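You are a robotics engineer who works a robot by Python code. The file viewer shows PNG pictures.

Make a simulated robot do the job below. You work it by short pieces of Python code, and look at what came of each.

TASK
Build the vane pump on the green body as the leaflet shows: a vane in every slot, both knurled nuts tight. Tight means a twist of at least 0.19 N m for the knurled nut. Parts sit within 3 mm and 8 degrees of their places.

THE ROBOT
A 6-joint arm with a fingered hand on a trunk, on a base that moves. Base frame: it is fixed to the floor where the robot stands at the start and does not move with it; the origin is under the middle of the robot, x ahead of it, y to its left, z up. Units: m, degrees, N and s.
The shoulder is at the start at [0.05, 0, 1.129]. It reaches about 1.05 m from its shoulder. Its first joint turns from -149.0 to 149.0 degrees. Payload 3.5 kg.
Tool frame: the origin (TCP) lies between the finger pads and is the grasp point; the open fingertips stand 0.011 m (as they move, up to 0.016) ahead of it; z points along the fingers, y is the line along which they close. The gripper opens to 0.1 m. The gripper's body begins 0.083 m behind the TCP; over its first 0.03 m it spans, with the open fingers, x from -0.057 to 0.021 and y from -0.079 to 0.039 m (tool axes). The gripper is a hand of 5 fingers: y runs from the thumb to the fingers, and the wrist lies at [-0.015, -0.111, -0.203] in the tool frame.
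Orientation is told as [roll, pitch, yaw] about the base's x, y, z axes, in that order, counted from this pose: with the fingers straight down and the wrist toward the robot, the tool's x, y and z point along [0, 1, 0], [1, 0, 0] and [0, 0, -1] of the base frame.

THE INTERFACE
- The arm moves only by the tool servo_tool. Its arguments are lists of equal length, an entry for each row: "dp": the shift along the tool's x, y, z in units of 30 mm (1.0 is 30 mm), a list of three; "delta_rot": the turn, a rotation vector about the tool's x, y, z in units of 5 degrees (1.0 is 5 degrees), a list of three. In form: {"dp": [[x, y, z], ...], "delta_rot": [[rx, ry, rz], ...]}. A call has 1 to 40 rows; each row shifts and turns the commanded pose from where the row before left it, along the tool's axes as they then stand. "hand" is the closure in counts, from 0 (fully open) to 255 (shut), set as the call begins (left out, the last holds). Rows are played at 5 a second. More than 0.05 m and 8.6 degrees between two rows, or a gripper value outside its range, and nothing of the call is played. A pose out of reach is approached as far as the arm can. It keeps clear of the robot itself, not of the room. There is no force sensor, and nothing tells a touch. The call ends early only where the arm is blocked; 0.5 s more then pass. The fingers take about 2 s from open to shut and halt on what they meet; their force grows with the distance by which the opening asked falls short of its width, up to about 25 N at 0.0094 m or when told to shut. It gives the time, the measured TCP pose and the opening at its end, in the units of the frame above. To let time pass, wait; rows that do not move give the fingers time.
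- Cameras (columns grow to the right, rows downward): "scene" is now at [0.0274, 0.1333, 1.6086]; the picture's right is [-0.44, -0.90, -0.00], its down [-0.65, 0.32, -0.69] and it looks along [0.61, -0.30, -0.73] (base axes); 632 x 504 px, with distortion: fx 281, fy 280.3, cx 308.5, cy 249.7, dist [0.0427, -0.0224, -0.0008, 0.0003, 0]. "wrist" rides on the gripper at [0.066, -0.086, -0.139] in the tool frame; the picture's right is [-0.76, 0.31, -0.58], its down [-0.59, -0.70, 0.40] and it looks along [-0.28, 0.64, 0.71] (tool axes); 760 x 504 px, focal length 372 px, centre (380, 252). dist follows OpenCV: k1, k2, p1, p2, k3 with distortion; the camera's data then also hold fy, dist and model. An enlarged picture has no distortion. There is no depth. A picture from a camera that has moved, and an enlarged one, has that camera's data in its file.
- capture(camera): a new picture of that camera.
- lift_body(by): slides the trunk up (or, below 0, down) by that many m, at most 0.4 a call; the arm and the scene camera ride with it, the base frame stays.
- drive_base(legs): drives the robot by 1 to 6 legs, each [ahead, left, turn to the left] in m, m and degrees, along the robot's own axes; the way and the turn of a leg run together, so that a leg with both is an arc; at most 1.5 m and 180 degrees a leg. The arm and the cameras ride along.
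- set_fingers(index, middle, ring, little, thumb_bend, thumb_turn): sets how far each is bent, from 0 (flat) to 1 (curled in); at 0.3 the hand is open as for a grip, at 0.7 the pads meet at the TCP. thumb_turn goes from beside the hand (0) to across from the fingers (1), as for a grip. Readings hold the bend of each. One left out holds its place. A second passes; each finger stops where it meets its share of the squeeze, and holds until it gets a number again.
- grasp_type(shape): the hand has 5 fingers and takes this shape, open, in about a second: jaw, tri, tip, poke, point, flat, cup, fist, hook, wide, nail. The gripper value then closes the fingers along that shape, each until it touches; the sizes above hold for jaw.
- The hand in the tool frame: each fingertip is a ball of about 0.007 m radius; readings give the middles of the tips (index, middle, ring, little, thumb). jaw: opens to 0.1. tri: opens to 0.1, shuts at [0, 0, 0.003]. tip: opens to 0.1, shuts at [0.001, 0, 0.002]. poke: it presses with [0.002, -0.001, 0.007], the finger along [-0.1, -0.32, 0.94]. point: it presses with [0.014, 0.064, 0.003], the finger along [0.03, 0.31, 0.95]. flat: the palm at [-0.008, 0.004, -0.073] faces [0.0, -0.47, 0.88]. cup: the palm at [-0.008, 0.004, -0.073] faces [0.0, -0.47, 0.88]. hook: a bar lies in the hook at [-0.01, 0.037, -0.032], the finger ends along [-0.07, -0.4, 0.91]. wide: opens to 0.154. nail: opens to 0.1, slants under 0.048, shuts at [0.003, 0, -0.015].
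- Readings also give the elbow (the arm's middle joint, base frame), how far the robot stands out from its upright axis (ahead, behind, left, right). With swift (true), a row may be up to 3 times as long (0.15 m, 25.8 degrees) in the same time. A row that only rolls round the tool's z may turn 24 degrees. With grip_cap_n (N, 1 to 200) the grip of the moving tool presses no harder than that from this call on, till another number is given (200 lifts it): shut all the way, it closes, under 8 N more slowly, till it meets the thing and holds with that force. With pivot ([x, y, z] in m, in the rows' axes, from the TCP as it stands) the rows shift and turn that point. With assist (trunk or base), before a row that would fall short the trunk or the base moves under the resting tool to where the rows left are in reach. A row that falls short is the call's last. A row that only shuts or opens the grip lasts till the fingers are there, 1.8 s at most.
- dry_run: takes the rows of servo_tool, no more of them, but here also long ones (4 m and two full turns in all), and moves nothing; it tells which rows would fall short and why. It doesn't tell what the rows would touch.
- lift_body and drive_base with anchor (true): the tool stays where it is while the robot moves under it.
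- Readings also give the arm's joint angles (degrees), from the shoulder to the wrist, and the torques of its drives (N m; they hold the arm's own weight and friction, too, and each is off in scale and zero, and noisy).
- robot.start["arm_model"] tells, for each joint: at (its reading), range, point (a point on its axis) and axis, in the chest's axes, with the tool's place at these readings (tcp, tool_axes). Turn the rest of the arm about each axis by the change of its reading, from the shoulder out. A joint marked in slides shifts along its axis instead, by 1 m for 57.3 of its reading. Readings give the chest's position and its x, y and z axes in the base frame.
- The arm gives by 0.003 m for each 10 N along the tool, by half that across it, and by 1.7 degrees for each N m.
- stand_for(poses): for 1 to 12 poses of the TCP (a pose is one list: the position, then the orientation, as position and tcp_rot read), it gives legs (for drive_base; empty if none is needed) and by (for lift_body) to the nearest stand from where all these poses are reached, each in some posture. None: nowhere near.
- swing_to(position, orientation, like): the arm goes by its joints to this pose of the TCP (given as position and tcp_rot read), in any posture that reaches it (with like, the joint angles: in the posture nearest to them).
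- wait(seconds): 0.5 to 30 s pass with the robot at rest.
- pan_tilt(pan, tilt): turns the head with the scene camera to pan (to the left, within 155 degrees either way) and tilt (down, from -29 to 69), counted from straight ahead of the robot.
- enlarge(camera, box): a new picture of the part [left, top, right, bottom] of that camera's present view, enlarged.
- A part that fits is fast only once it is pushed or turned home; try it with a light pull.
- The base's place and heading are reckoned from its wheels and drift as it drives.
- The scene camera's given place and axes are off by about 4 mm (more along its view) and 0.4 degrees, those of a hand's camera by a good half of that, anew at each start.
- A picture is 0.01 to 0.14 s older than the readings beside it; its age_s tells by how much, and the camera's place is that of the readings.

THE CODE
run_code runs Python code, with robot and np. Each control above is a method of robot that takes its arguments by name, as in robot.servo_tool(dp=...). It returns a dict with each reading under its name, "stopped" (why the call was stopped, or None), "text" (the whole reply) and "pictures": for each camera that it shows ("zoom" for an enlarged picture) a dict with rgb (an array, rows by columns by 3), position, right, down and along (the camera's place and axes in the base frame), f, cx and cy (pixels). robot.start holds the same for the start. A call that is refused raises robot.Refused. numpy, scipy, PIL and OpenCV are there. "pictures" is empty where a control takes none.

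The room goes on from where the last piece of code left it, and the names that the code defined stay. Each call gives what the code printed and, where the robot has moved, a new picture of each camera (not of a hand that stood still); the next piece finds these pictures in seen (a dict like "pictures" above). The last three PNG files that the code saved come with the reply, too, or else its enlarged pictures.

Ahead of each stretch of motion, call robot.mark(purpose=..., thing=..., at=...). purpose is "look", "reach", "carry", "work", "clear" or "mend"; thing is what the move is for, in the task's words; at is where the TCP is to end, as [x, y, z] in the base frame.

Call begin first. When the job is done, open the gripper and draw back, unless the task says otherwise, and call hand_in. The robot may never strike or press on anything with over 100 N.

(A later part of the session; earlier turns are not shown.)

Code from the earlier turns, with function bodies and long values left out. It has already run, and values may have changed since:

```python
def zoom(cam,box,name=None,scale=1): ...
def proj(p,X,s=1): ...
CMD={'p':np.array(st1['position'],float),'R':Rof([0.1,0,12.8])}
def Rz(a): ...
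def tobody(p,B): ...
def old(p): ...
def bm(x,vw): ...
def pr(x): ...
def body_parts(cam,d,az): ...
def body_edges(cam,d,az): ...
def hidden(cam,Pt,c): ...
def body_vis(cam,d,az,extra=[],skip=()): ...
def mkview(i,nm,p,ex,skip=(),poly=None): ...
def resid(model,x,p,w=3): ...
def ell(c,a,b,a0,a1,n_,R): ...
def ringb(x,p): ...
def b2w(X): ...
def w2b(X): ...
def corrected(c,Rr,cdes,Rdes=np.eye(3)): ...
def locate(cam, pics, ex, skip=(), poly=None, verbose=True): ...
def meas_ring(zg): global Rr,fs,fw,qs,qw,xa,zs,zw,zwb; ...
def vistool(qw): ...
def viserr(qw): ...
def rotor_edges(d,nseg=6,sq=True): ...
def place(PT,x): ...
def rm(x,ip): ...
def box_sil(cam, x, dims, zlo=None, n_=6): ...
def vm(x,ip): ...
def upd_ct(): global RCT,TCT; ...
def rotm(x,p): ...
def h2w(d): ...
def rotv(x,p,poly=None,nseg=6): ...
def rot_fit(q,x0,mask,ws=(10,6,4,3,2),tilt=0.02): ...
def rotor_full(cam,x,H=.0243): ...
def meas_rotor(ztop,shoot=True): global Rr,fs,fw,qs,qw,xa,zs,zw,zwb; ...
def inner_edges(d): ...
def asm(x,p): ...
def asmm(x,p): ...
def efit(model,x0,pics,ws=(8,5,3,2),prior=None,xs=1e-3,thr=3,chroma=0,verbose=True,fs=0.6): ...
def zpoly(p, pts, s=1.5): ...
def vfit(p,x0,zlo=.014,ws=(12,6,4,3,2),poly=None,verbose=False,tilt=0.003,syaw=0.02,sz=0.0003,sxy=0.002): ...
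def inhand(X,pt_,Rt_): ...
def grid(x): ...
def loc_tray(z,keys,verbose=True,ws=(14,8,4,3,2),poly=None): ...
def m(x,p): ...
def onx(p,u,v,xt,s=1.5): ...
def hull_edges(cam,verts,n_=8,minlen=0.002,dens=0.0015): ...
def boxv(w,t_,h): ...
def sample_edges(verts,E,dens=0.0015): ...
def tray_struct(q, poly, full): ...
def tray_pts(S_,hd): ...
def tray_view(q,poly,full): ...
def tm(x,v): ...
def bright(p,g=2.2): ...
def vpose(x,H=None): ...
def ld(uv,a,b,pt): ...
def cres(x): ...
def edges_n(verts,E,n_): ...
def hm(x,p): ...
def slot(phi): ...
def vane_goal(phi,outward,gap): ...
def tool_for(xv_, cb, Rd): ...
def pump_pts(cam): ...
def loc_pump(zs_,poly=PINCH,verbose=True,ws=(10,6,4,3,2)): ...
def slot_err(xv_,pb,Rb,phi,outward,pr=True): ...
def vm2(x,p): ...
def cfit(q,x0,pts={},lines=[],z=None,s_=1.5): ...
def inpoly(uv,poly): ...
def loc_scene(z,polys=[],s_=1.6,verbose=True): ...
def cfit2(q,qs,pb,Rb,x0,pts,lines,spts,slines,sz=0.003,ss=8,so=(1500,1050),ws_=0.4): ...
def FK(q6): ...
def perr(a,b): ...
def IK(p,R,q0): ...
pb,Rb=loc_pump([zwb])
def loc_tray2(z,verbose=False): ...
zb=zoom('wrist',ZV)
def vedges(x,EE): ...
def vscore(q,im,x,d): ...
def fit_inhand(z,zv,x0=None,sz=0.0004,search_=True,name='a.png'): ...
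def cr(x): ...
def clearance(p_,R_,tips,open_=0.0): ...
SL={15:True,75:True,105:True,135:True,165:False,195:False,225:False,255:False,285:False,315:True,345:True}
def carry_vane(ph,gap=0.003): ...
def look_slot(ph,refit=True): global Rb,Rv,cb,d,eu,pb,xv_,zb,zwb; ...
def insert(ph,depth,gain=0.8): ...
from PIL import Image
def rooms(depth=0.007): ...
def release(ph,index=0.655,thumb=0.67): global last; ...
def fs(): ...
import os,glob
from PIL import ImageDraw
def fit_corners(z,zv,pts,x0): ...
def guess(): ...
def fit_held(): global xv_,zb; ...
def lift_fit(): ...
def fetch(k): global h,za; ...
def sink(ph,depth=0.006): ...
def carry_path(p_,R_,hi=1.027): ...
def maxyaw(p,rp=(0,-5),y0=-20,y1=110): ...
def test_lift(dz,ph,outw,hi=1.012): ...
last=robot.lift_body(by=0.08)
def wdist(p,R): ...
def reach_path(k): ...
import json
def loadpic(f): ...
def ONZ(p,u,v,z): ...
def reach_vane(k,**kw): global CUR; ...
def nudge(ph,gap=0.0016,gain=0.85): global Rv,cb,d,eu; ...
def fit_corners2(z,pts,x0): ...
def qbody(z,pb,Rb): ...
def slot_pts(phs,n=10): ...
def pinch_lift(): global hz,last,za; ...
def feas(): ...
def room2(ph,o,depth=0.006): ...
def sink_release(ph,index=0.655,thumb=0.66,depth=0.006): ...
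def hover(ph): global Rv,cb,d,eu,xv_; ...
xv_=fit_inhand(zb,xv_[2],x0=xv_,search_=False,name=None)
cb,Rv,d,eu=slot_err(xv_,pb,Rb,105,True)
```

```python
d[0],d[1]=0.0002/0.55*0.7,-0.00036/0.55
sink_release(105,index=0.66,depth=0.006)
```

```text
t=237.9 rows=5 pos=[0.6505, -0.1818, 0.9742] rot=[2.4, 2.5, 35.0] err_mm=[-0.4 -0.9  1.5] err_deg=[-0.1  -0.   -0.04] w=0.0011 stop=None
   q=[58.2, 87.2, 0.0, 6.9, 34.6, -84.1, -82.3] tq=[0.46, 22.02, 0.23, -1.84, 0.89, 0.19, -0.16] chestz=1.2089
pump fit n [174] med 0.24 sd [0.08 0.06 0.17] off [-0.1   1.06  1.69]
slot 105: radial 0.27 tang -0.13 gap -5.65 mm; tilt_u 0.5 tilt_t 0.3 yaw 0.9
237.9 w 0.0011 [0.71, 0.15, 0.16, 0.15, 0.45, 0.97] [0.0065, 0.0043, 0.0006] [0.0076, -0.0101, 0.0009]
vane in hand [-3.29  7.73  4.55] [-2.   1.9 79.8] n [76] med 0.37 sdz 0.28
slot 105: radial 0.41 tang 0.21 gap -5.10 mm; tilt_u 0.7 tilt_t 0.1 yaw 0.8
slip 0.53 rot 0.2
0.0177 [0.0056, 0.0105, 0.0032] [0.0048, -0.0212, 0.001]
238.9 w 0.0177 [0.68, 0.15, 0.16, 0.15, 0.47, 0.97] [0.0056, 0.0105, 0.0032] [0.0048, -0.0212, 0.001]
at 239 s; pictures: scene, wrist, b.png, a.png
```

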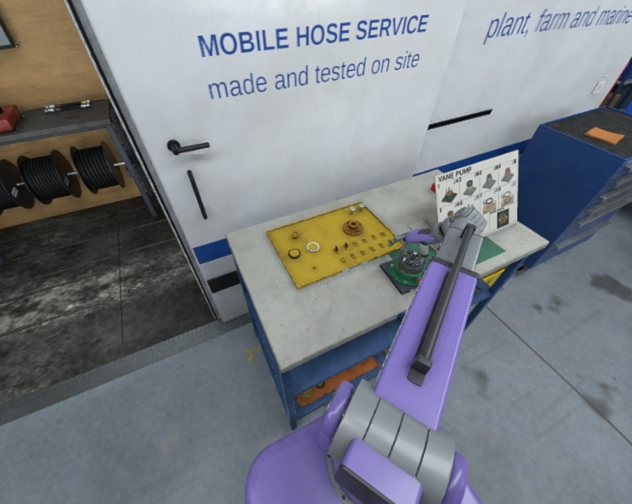

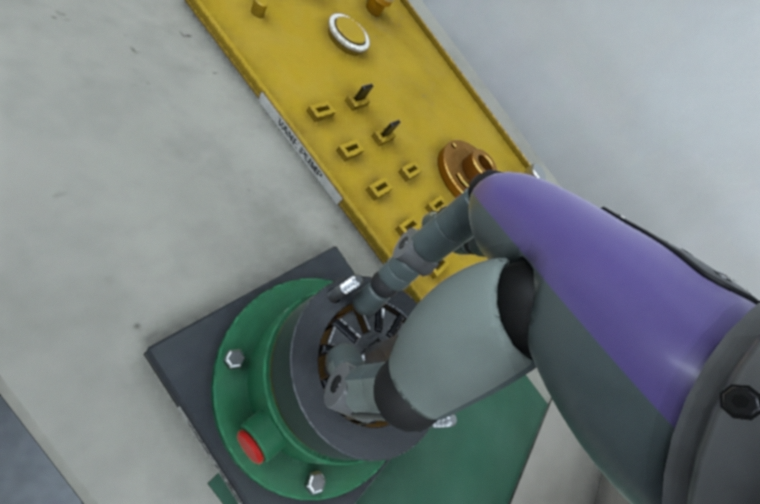

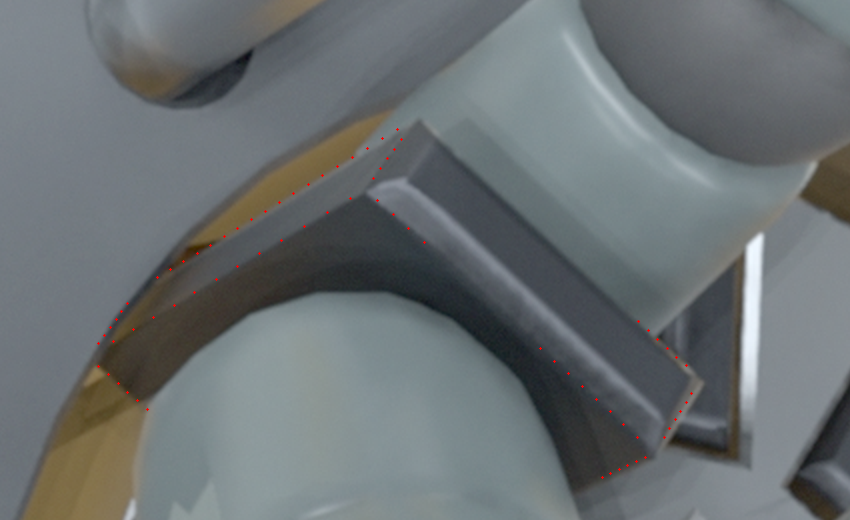

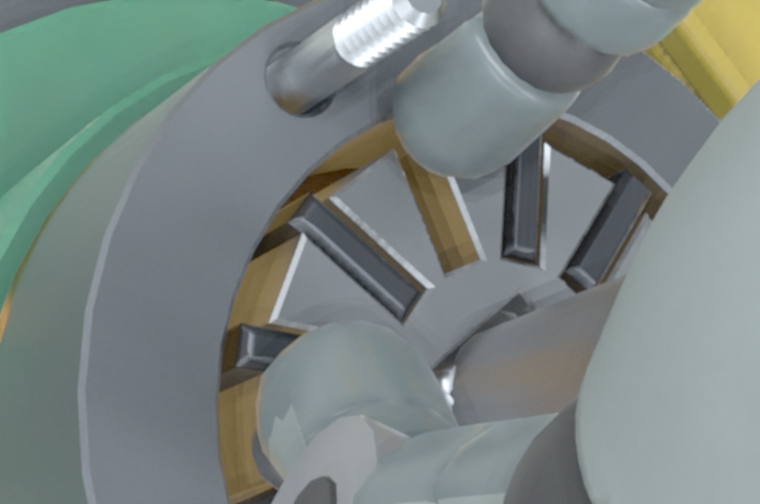

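```python
OFF_B=np.array([-0.0006,0.0005,0.0013])
if fetch('B2'): ok=feas(); [room2(ph,SL[ph]) for ph in ok]
```

```text
243.2 w 0.0172 [0.69, 0.15, 0.16, 0.15, 0.47, 0.97] [0.0059, 0.0098, 0.0023] [0.0052, -0.0228, 0.0004]
stopped None
tray fit n [96] med 0.46 sdz 0.26 off [ 0.28 -0.24  1.05] B2 in hand [-0.27  5.59  2.44]
clear index 1.0 thumb 13.4
244.5 w 0.001 [0.71, 0.15, 0.16, 0.15, 0.45, 0.97] [0.0043, 0.0058, 0.0021] [0.0067, -0.0102, 0.0006]
tray fit n [101] med 0.40 sdz 0.22 off [ 0.36 -0.06  0.5 ] B2 in hand [-0.11  5.47  3.  ]
246.7 w 0.0005 [0.72, 0.15, 0.16, 0.15, 0.44, 0.97] [0.0053, 0.0028, 0.0009] [0.009, -0.0112, 0.0015]
score 0.92 vane in hand [-5.14  5.62  3.32] [-5.9 -3.1 76.7] n [77] med 0.23 sdz 0.24
vane in hand [-4.35  6.98  2.85] [-2.4  0.1 76.3] n [48] med 0.47 sdz 0.31
taken [-5.14  5.62  3.32] [-5.9 -3.1 76.7]
75 0.525 every row is in reach
255 0.535 every row is in reach
75 True 7 [('th-stL', 2.6), None, None, ('th-ring', 3.9)]
255 False 7 [None, None, None, ('th-ring', 3.9)]
at 247 s; pictures: scene, wrist, a.png
```

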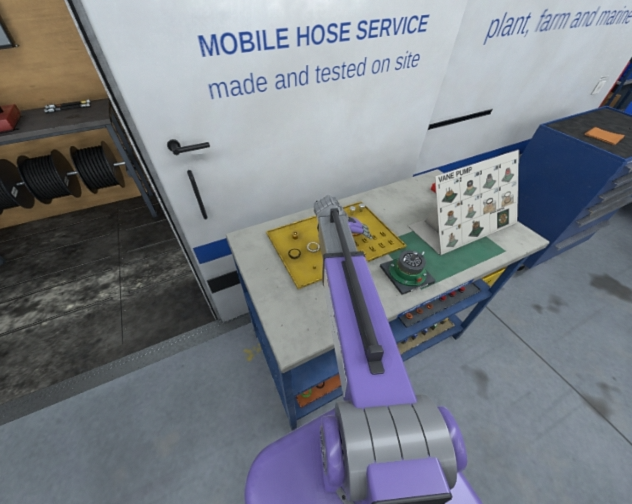

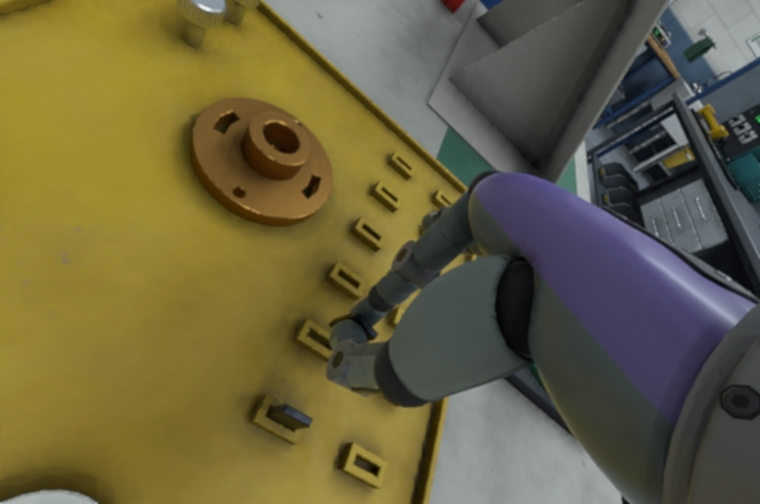

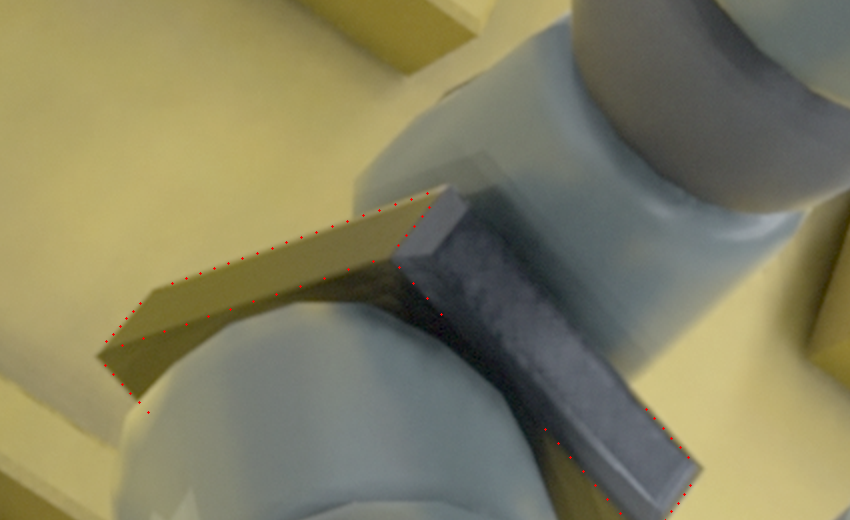

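```python
hover(255)
```

```text
t=250.7 rows=16 pos=[0.6561, -0.2234, 0.9834] rot=[-1.8, 6.3, 7.3] err_mm=[-0.7 -0.7  0.9] err_deg=[-0.08 -0.18 -0.13] w=0.0004 stop=None
   q=[57.7, 88.9, 0.0, 5.8, 24.4, -69.5, -57.7] tq=[-0.42, 23.02, 0.62, -0.82, 0.53, 0.67, -0.04] chestz=1.2102
pump fit n [251] med 0.40 sd [0.09 0.04 0.12] off [-0.23  0.2   1.47]
slot 255: radial 0.31 tang 0.52 gap 3.13 mm; tilt_u -0.3 tilt_t 0.2 yaw -0.2
250.7 w 0.0004 [0.72, 0.15, 0.16, 0.15, 0.44, 0.96] [0.0048, 0.0034, 0.0017] [0.009, -0.0112, 0.0015]
vane in hand [-5.04  5.7   3.38] [-5.2 -2.9 76.5] n [65] med 0.40 sdz 0.30
slot 255: radial 0.30 tang 0.32 gap 3.17 mm; tilt_u 0.4 tilt_t 0.4 yaw -0.4
slot 255: radial 0.31 tang 0.42 gap 3.15 mm; tilt_u 0.1 tilt_t 0.3 yaw -0.3
at 251 s; pictures: scene, wrist, a.png, b.png
```

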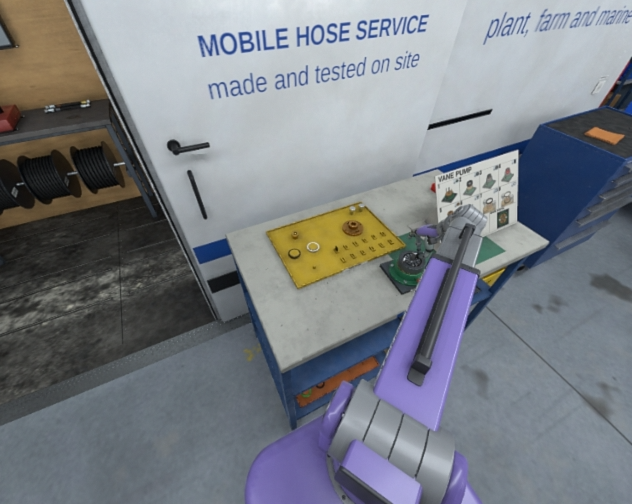

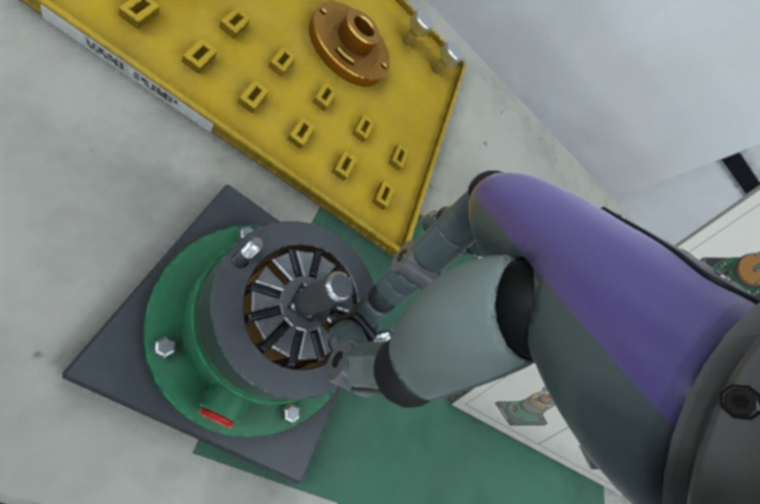

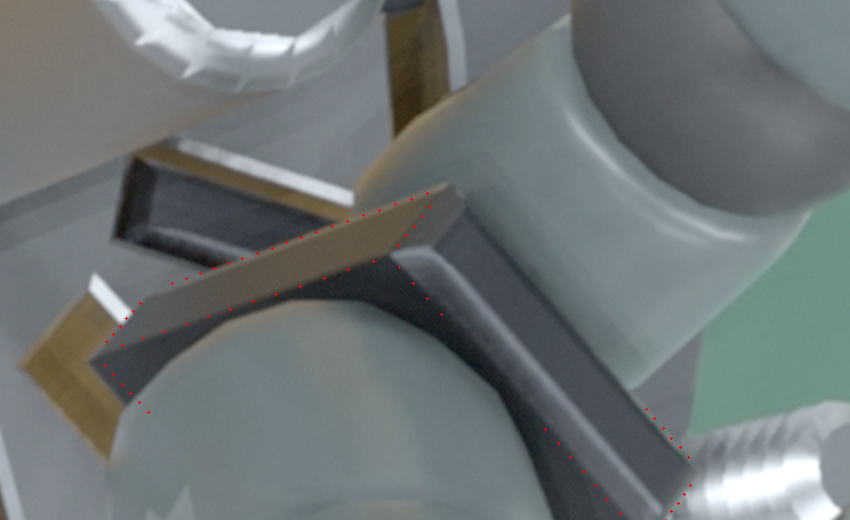

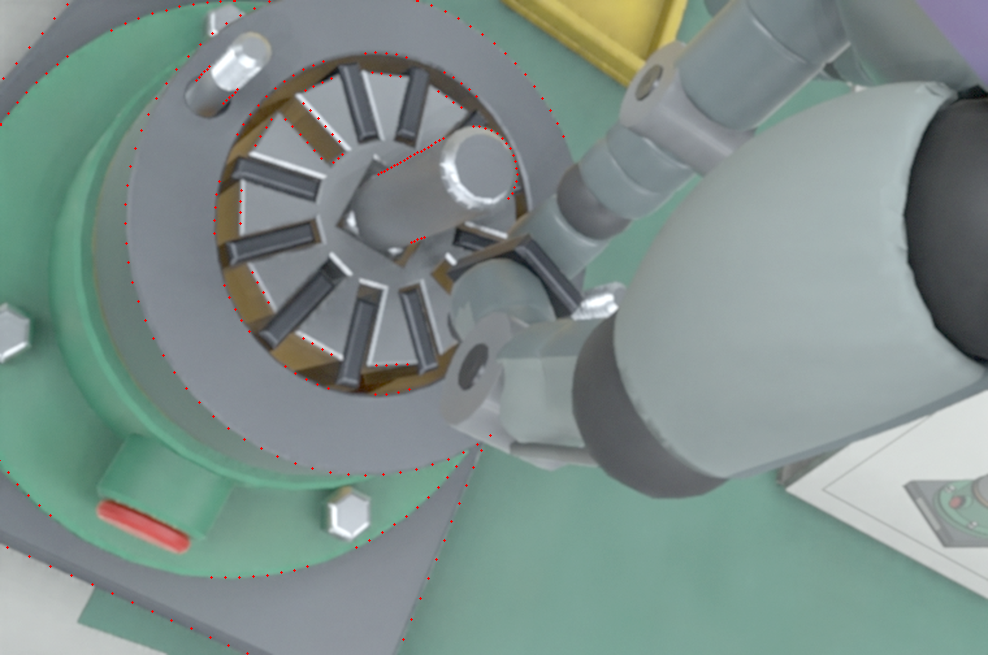

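```python
x1=fit_corners(zb,xv_[2],{0:(392,254),2:(697,470),3:(447,185),4:(88,361),7:(143,298)},xv_); slot_err(x1,pb,Rb,255,False)
xv_=fit_inhand(zb,xv_[2],x0=x1,search_=False,name='a.png'); cb,Rv,d,eu=slot_err(xv_,pb,Rb,255,False); print(slot(255))
```

```text
corner res [-0.9 -0.3  1.3  0.6  0.1 -0.2 -0.3  0.  -0.1 -0.2 -0.5]
slot 255: radial 0.21 tang 0.03 gap 3.06 mm; tilt_u 1.0 tilt_t 0.1 yaw -0.6
vane in hand [-4.99  5.63  3.14] [-4.4 -3.  75.8] n [75] med 0.48 sdz 0.28
slot 255: radial 0.35 tang 0.02 gap 2.94 mm; tilt_u 1.2 tilt_t 0.4 yaw -1.1
(array([-0.0059, -0.0209,  0.    ]), np.float64(4.449265582100077), np.float64(0.015926011927261063))
at 251 s; pictures: a.png
```

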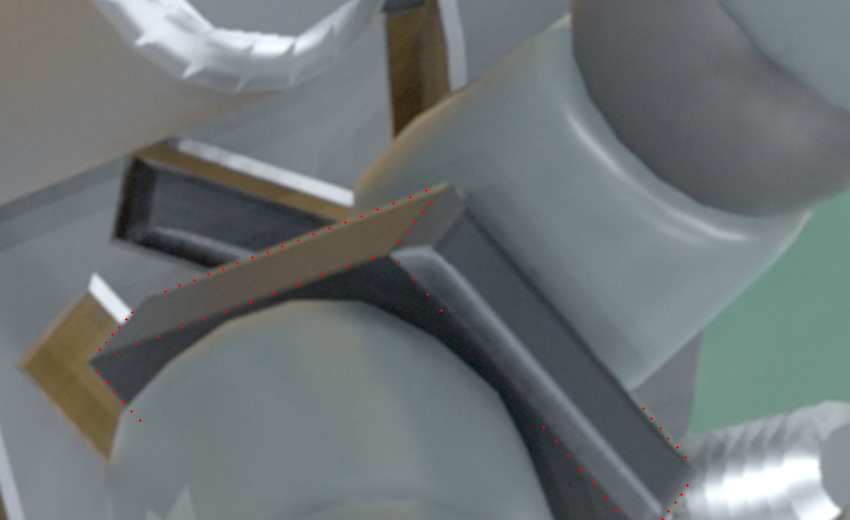

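```python
d[0],d[1]=0.00025/0.55,-0.00015/0.55
sink_release(255,index=0.66,depth=0.006)
```

```text
t=252.1 rows=5 pos=[0.6566, -0.2222, 0.9765] rot=[-1.8, 6.3, 7.3] err_mm=[-0.4  0.3  3. ] err_deg=[-0.08 -0.18 -0.13] w=0.0004 stop=None
   q=[57.6, 88.0, 0.0, 5.8, 24.5, -68.7, -58.0] tq=[0.31, 22.09, 0.63, -1.64, 0.71, 0.58, -0.02] chestz=1.2102
pump fit n [230] med 0.40 sd [0.08 0.04 0.11] off [0.16 1.09 1.92]
slot 255: radial -0.83 tang 0.48 gap -5.56 mm; tilt_u 1.2 tilt_t 0.4 yaw -1.2
252.1 w 0.0004 [0.72, 0.15, 0.16, 0.15, 0.44, 0.96] [0.0048, 0.0034, 0.0017] [0.009, -0.0112, 0.0015]
vane in hand [-5.04  5.71  3.3 ] [-4.2 -2.3 76. ] n [68] med 0.57 sdz 0.30
slot 255: radial -0.63 tang 0.36 gap -5.39 mm; tilt_u 1.4 tilt_t 1.1 yaw -0.9
slip 0.16 rot 0.7
NOT released
at 252 s; pictures: scene, wrist, a.png, b.png
```

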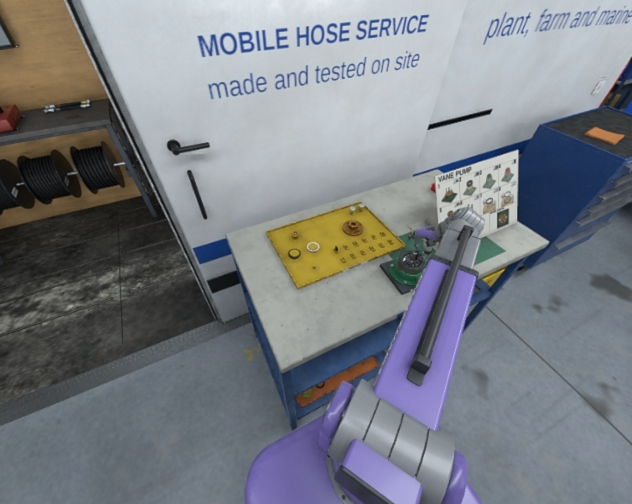

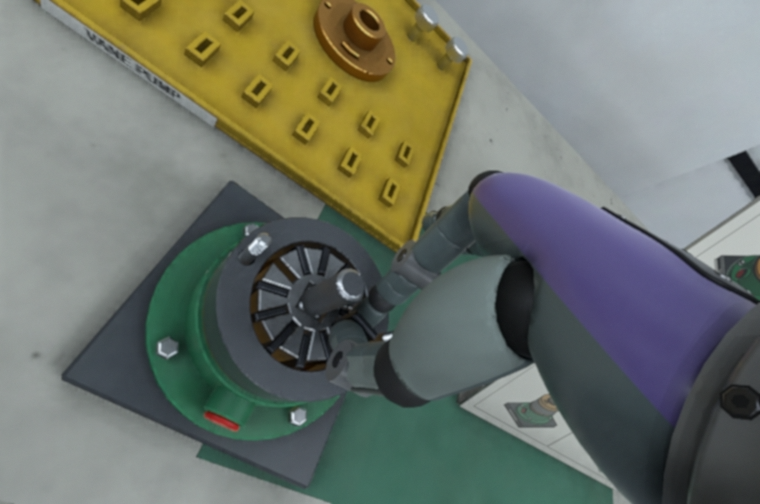

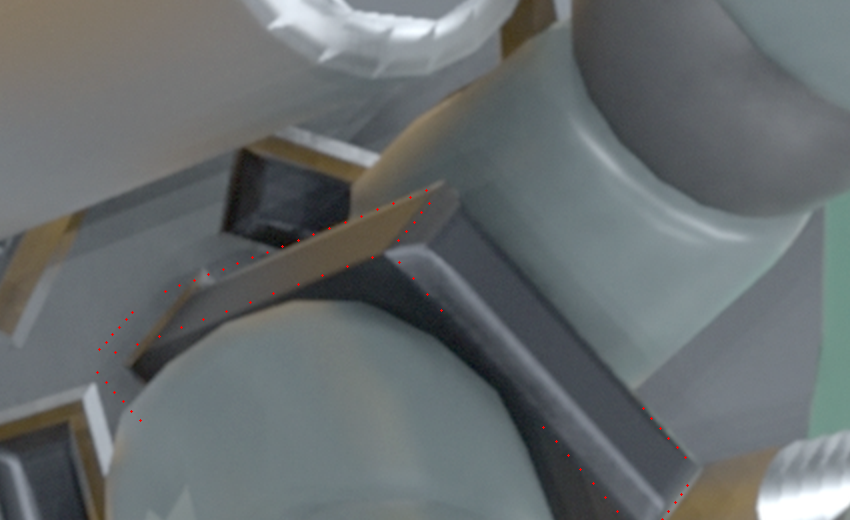

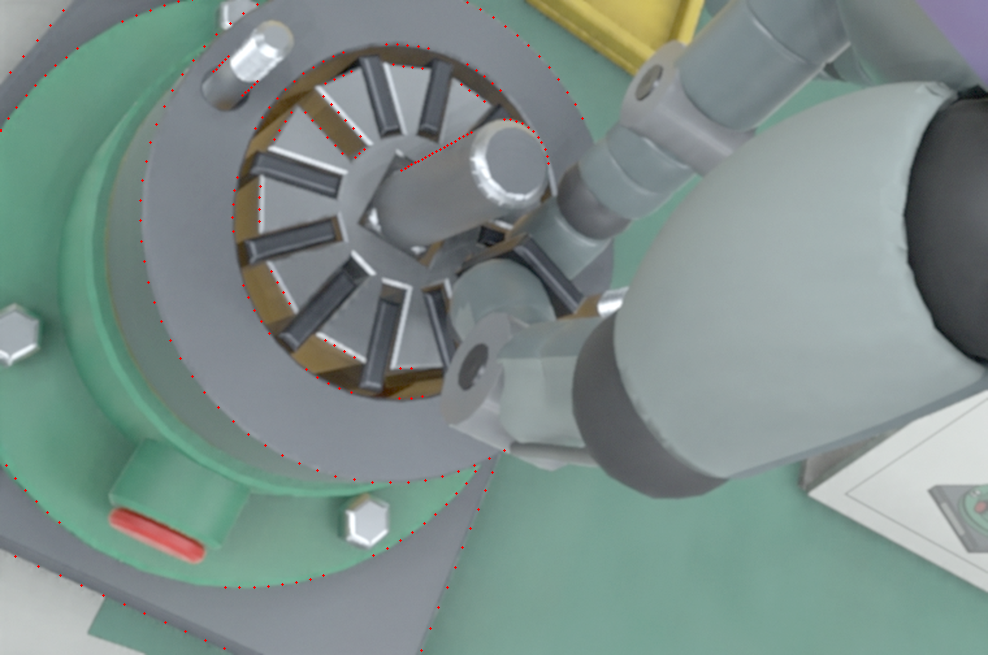

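```python
release(255,0.655,0.66); fs()
```

```text
0.0208 [0.0065, 0.0126, 0.0029] [0.0053, -0.023, 0.0012]
253.3 w 0.0208 [0.65, 0.15, 0.16, 0.15, 0.47, 0.98] [0.0065, 0.0126, 0.0029] [0.0053, -0.023, 0.0012]
at 253 s; pictures: scene, wrist, a.png
```

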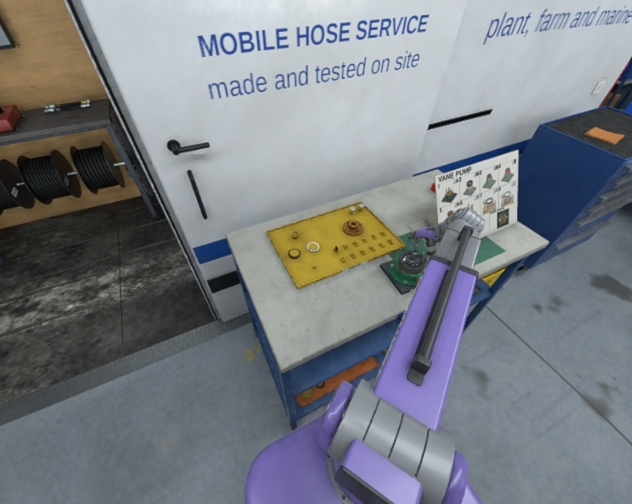

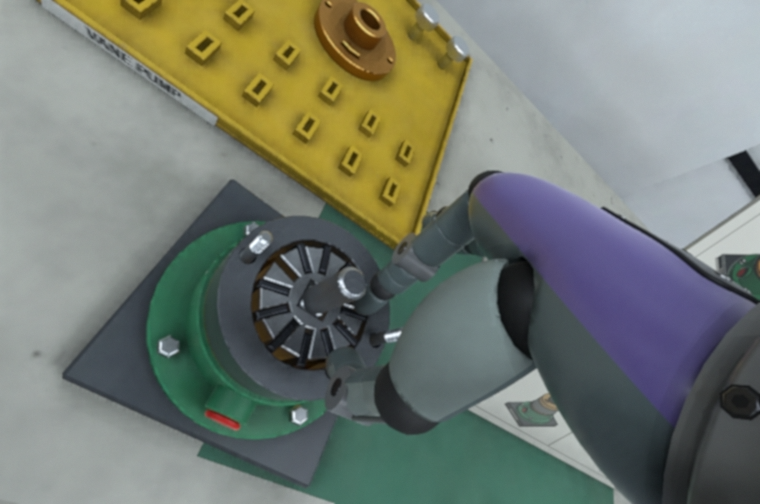

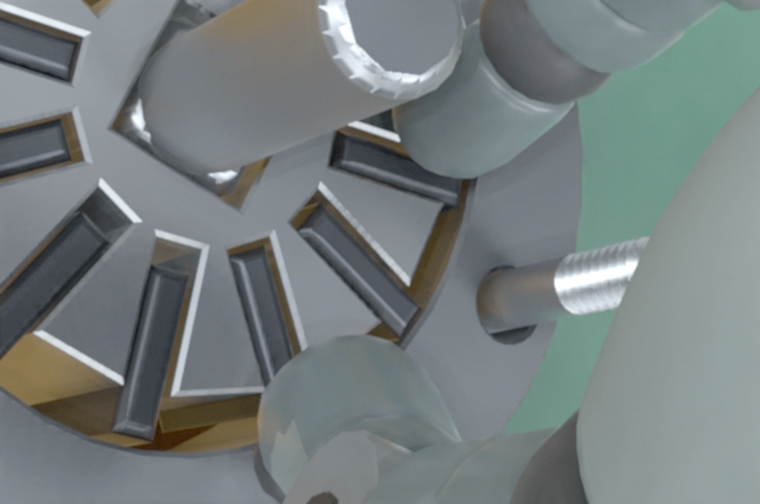

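```python
OFF_B=np.array([-0.0003,0.0006,0.0015])
if fetch('B1'):
    ok=feas(); [room2(ph,SL[ph]) for ph in ok]
    KEEP={'pose':(CMD['p'].copy(),CMD['R'].copy(),last['position'],last['tcp_rot'])}
    KEEP['full']=robot.capture(camera='wrist')['pictures']['wrist']
    KEEP['tray']=zoom('wrist',[130,150,450,420])
    KEEP['cover']=zoom('wrist',[200,40,400,200])
    KEEP['white']=zoom('wrist',[0,280,200,480])
```

```text
257.5 w 0.021 [0.65, 0.15, 0.16, 0.15, 0.47, 0.98] [0.0065, 0.0126, 0.0029] [0.0053, -0.023, 0.0012]
stopped None
tray fit n [22] med 0.37 sdz 0.74 off [ 0.19 -0.68  0.84] B1 in hand [-0.7   5.78  2.66]
clear index 4.2 thumb 13.2
258.8 w 0.0009 [0.71, 0.15, 0.16, 0.15, 0.46, 0.97] [0.0068, 0.0071, 0.0011] [0.0079, -0.0087, 0.0002]
tray fit n [22] med 0.42 sdz 0.74 off [-0.01 -0.93  1.1 ] B1 in hand [-0.9   6.02  2.41]
260.2 w 0.0009 [0.71, 0.15, 0.16, 0.15, 0.46, 0.96] [0.0074, 0.0063, 0.0012] [0.0095, -0.0088, -0.001]
score 0.91 vane in hand [-1.63  7.84  2.84] [ 2.5  1.8 78.4] n [76] med 0.33 sdz 0.25
vane in hand [-1.09  8.34  2.22] [ 6.1  0.8 80.7] n [44] med 0.33 sdz 0.28
taken [-1.63  7.84  2.84] [ 2.5  1.8 78.4]
75 0.511 every row is in reach
75 True 6 [('th-stL', 3.9), None, None, ('th-ring', 3.7)]
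at 260 s; pictures: scene, wrist, a.png
```

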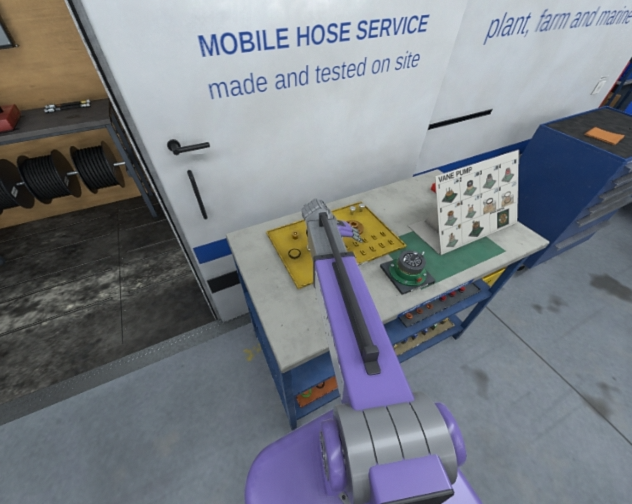

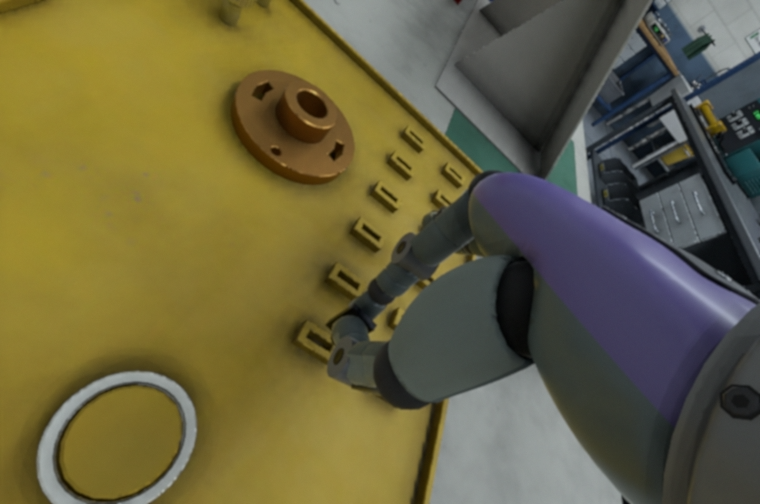

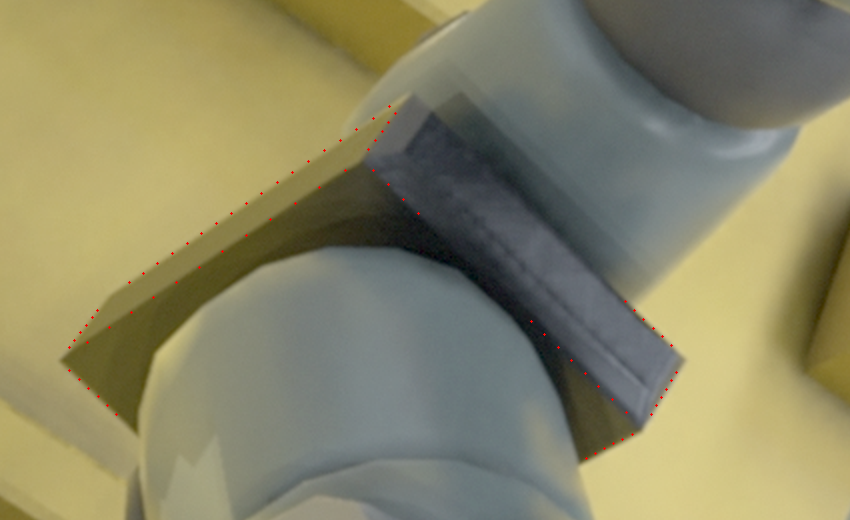

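```python
KEEP['white']=zoom('wrist',[15,354,225,504])
hover(75)
```

```text
t=264.0 rows=15 pos=[0.6567, -0.1839, 0.9831] rot=[1.4, -3.1, 5.5] err_mm=[-1.4 -1.6  0. ] err_deg=[ 0.14 -0.28 -0.14] w=0.0014 stop=None
   q=[58.0, 86.9, 0.0, 3.4, 34.5, -64.2, -59.3] tq=[0.42, 21.5, 0.59, -1.63, 0.78, 0.57, 0.04] chestz=1.2097
pump fit n [166] med 0.24 sd [0.07 0.08 0.14] off [ 0.1  -0.51  1.  ]
slot 75: radial -1.07 tang -0.66 gap 2.47 mm; tilt_u -0.4 tilt_t 0.1 yaw -0.2
264.0 w 0.0014 [0.71, 0.15, 0.16, 0.15, 0.47, 0.96] [0.0074, 0.0063, 0.0012] [0.0087, -0.0105, -0.0011]
vane in hand [-1.64  8.    2.9 ] [ 3.9  1.6 78.5] n [77] med 0.27 sdz 0.26
slot 75: radial -0.80 tang -0.04 gap 2.54 mm; tilt_u 1.0 tilt_t -0.2 yaw -0.1
slot 75: radial -0.94 tang -0.35 gap 2.51 mm; tilt_u 0.3 tilt_t -0.1 yaw -0.1
at 264 s; pictures: scene, wrist, a.png, b.png
```

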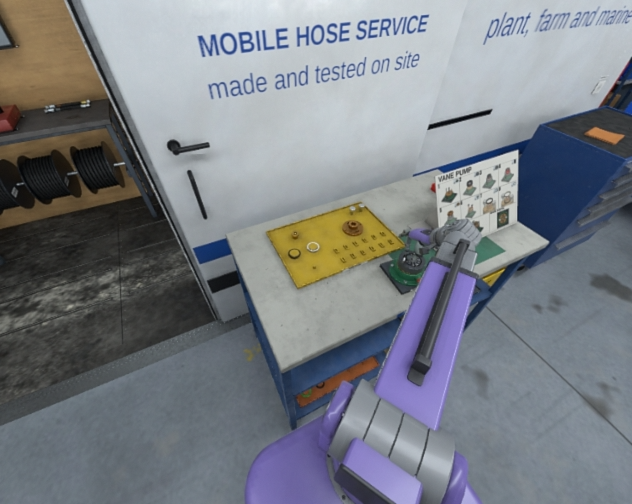

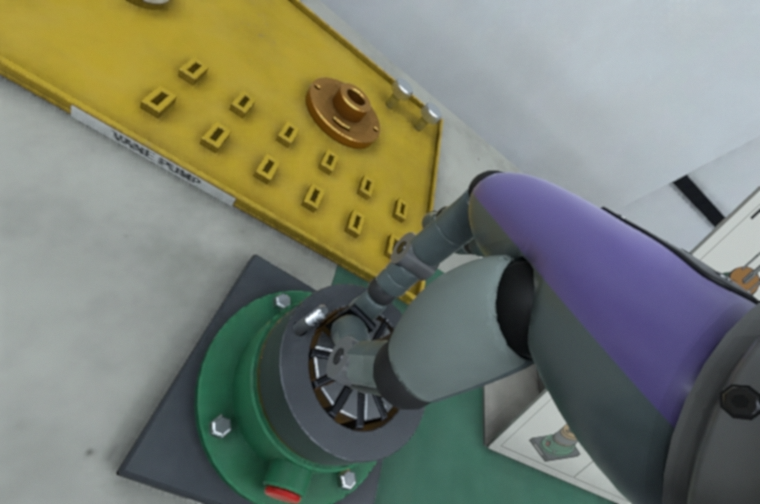

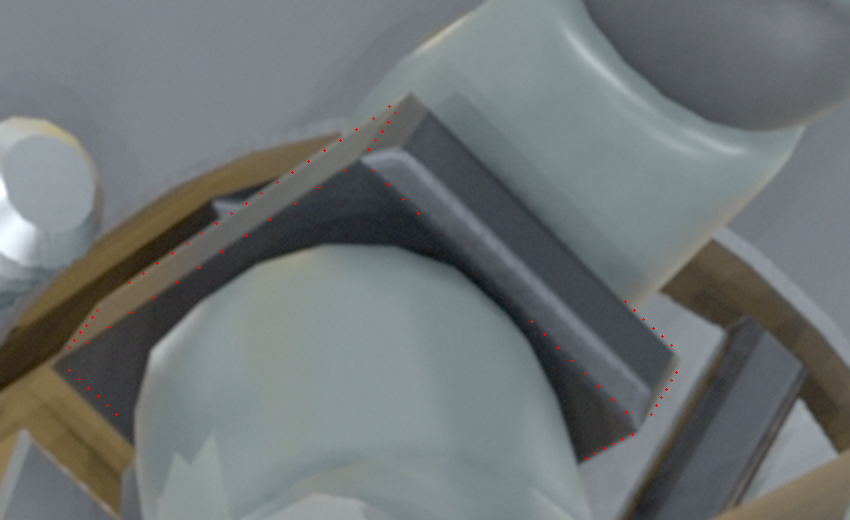

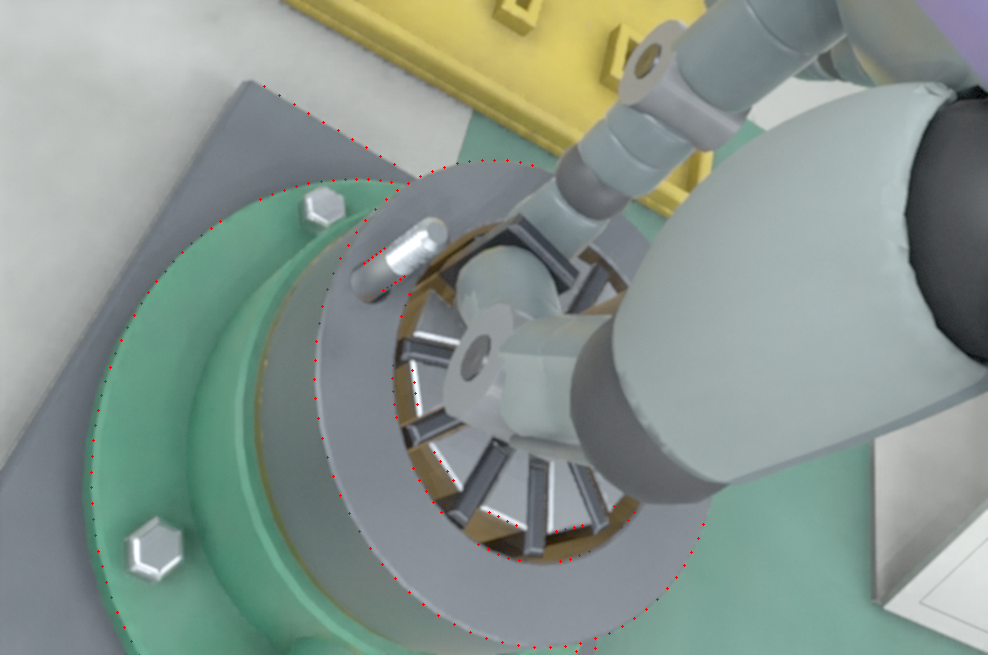

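```python
xv_=fit_inhand(zb,xv_[2],x0=xv_,search_=False,name=None); cb,Rv,d,eu=slot_err(xv_,pb,Rb,75,True)
d[0],d[1]=-0.0005/0.55,d[1]*0.8/0.55
sink_release(75,index=0.655,depth=0.006)
```

```text
vane in hand [-1.65  8.01  2.92] [ 3.9  1.6 78.5] n [77] med 0.28 sdz 0.26
slot 75: radial -0.80 tang -0.03 gap 2.56 mm; tilt_u 1.0 tilt_t -0.2 yaw -0.1
t=265.5 rows=5 pos=[0.6589, -0.1815, 0.9767] rot=[1.3, -2.9, 5.5] err_mm=[0.8 0.3 2.2] err_deg=[ 0.02 -0.09 -0.15] w=0.0014 stop=None
   q=[57.8, 86.1, 0.0, 3.4, 34.6, -63.5, -59.7] tq=[0.57, 19.94, 0.52, -2.73, 0.74, 0.68, -0.12] chestz=1.2097
pump fit n [143] med 0.25 sd [0.08 0.09 0.15] off [0.66 0.85 2.43]
slot 75: radial 1.10 tang -0.42 gap -4.58 mm; tilt_u 1.0 tilt_t -0.2 yaw -0.0
265.5 w 0.0014 [0.71, 0.15, 0.16, 0.15, 0.46, 0.96] [0.0074, 0.0063, 0.0012] [0.0087, -0.0105, -0.0011]
vane in hand [-1.67  7.94  3.04] [ 4.5  1.8 79. ] n [71] med 0.36 sdz 0.27
slot 75: radial 0.90 tang -0.15 gap -4.45 mm; tilt_u 1.7 tilt_t 0.1 yaw 0.5
slip 0.12 rot 0.6
0.0187 [0.0059, 0.0137, 0.0039] [0.0049, -0.0196, 0.0011]
266.4 w 0.0187 [0.65, 0.15, 0.16, 0.15, 0.47, 0.98] [0.0059, 0.0137, 0.0039] [0.0049, -0.0196, 0.0011]
at 266 s; pictures: scene, wrist, b.png, a.png
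```

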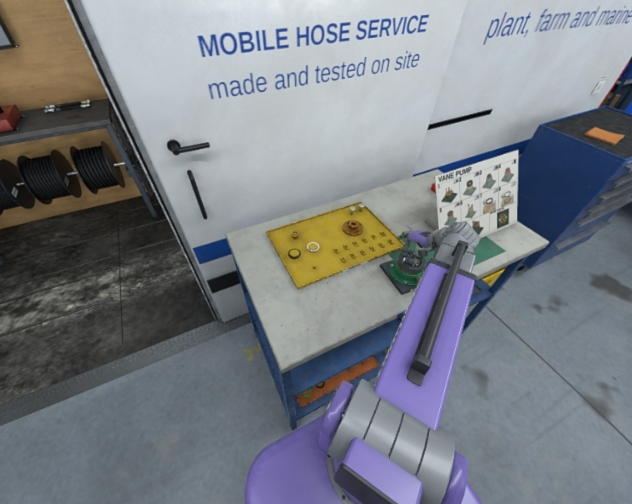

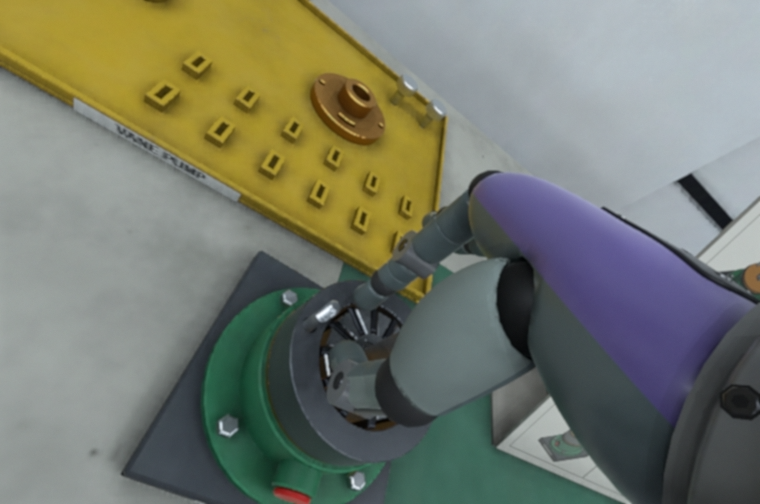

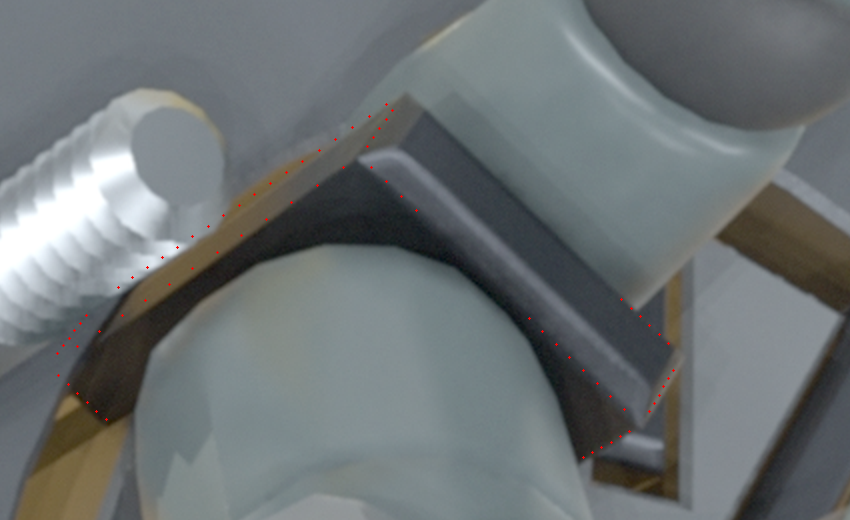

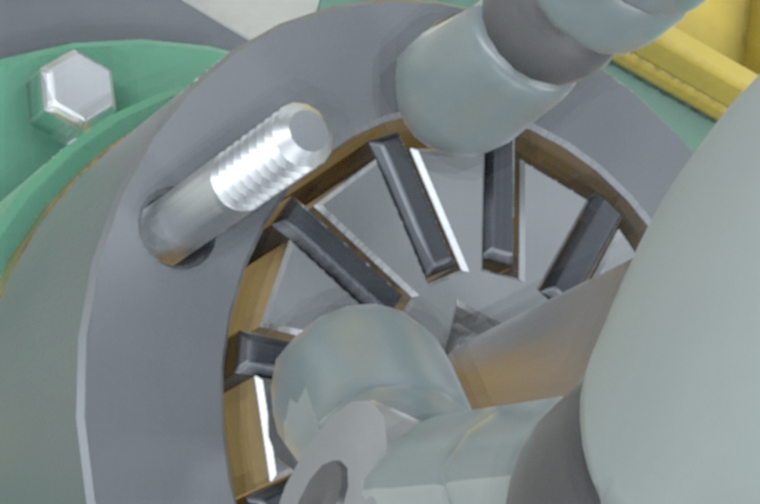

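```python
import cv2
fl=sorted(f for f in os.listdir('pics') if f.endswith('wrist.json'))
c0=np.array([0.9229,-0.0848,0.8955])
cand=[]
for f in fl:
    j=json.load(open('pics/'+f)); v=c0-np.array(j['position']); z_=v@np.array(j['along'])
    if z_>0:
        uv=proj(j,c0)
        if 60<uv[0]<420 and 60<uv[1]<440: cand.append((round(np.linalg.norm(v),3),f,uv.round()))
print(sorted(cand,key=lambda t:t[0])[:14])
def rectify(p,c,z,half=0.055,n=550,yaw=0):
    g=np.linspace(half,-half,n); X,Y=np.meshgrid(g,g,indexing='ij'); P_=np.stack([X,Y,0*X],-1).reshape(-1,3)@Rz(np.radians(yaw)).T+np.r_[c[:2],z]
    uv=proj(p,P_).reshape(n,n,2).astype('float32')-0.5
    return cv2.remap(np.ascontiguousarray(p['rgb']),uv[...,0],uv[...,1],cv2.INTER_CUBIC)
best=[t[1] for t in sorted(cand,key=lambda t:t[0])]
ims=[rectify(loadpic(f),c0,0.8945,yaw=14.5) for f in (best[0],best[5])]
Image.fromarray(np.hstack(ims)).save('a.png')
zl=[f for f in sorted(os.listdir('pics')) if f.endswith('zoom.png')][:24]
im=Image.new('RGB',(6*250,4*200))
for i,f in enumerate(zl):
    a=Image.open('pics/'+f).convert('RGB').resize((250,200)); ImageDraw.Draw(a).text((3,3),f,fill=(255,0,0)); im.paste(a,((i%6)*250,(i//6)*200))
im.save('b.png')
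```

```text
[(np.float64(0.153), '491_wrist.json', array([108., 313.])), (np.float64(0.156), '485_wrist.json', array([108., 311.])), (np.float64(0.18), '494_wrist.json', array([103., 338.])), (np.float64(0.18), '500_wrist.json', array([103., 338.])), (np.float64(0.185), '244_wrist.json', array([ 68., 138.])), (np.float64(0.198), '523_wrist.json', array([177., 256.])), (np.float64(0.198), '525_wrist.json', array([177., 256.])), (np.float64(0.205), '265_wrist.json', array([141.,  87.])), (np.float64(0.205), '268_wrist.json', array([141.,  88.])), (np.float64(0.205), '272_wrist.json', array([141.,  88.])), (np.float64(0.206), '305_wrist.json', array([140.,  91.])), (np.float64(0.206), '308_wrist.json', array([146.,  96.])), (np.float64(0.206), '326_wrist.json', array([149.,  88.])), (np.float64(0.207), '302_wrist.json', array([145.,  95.]))]
at 266 s; pictures: a.png, b.png
```

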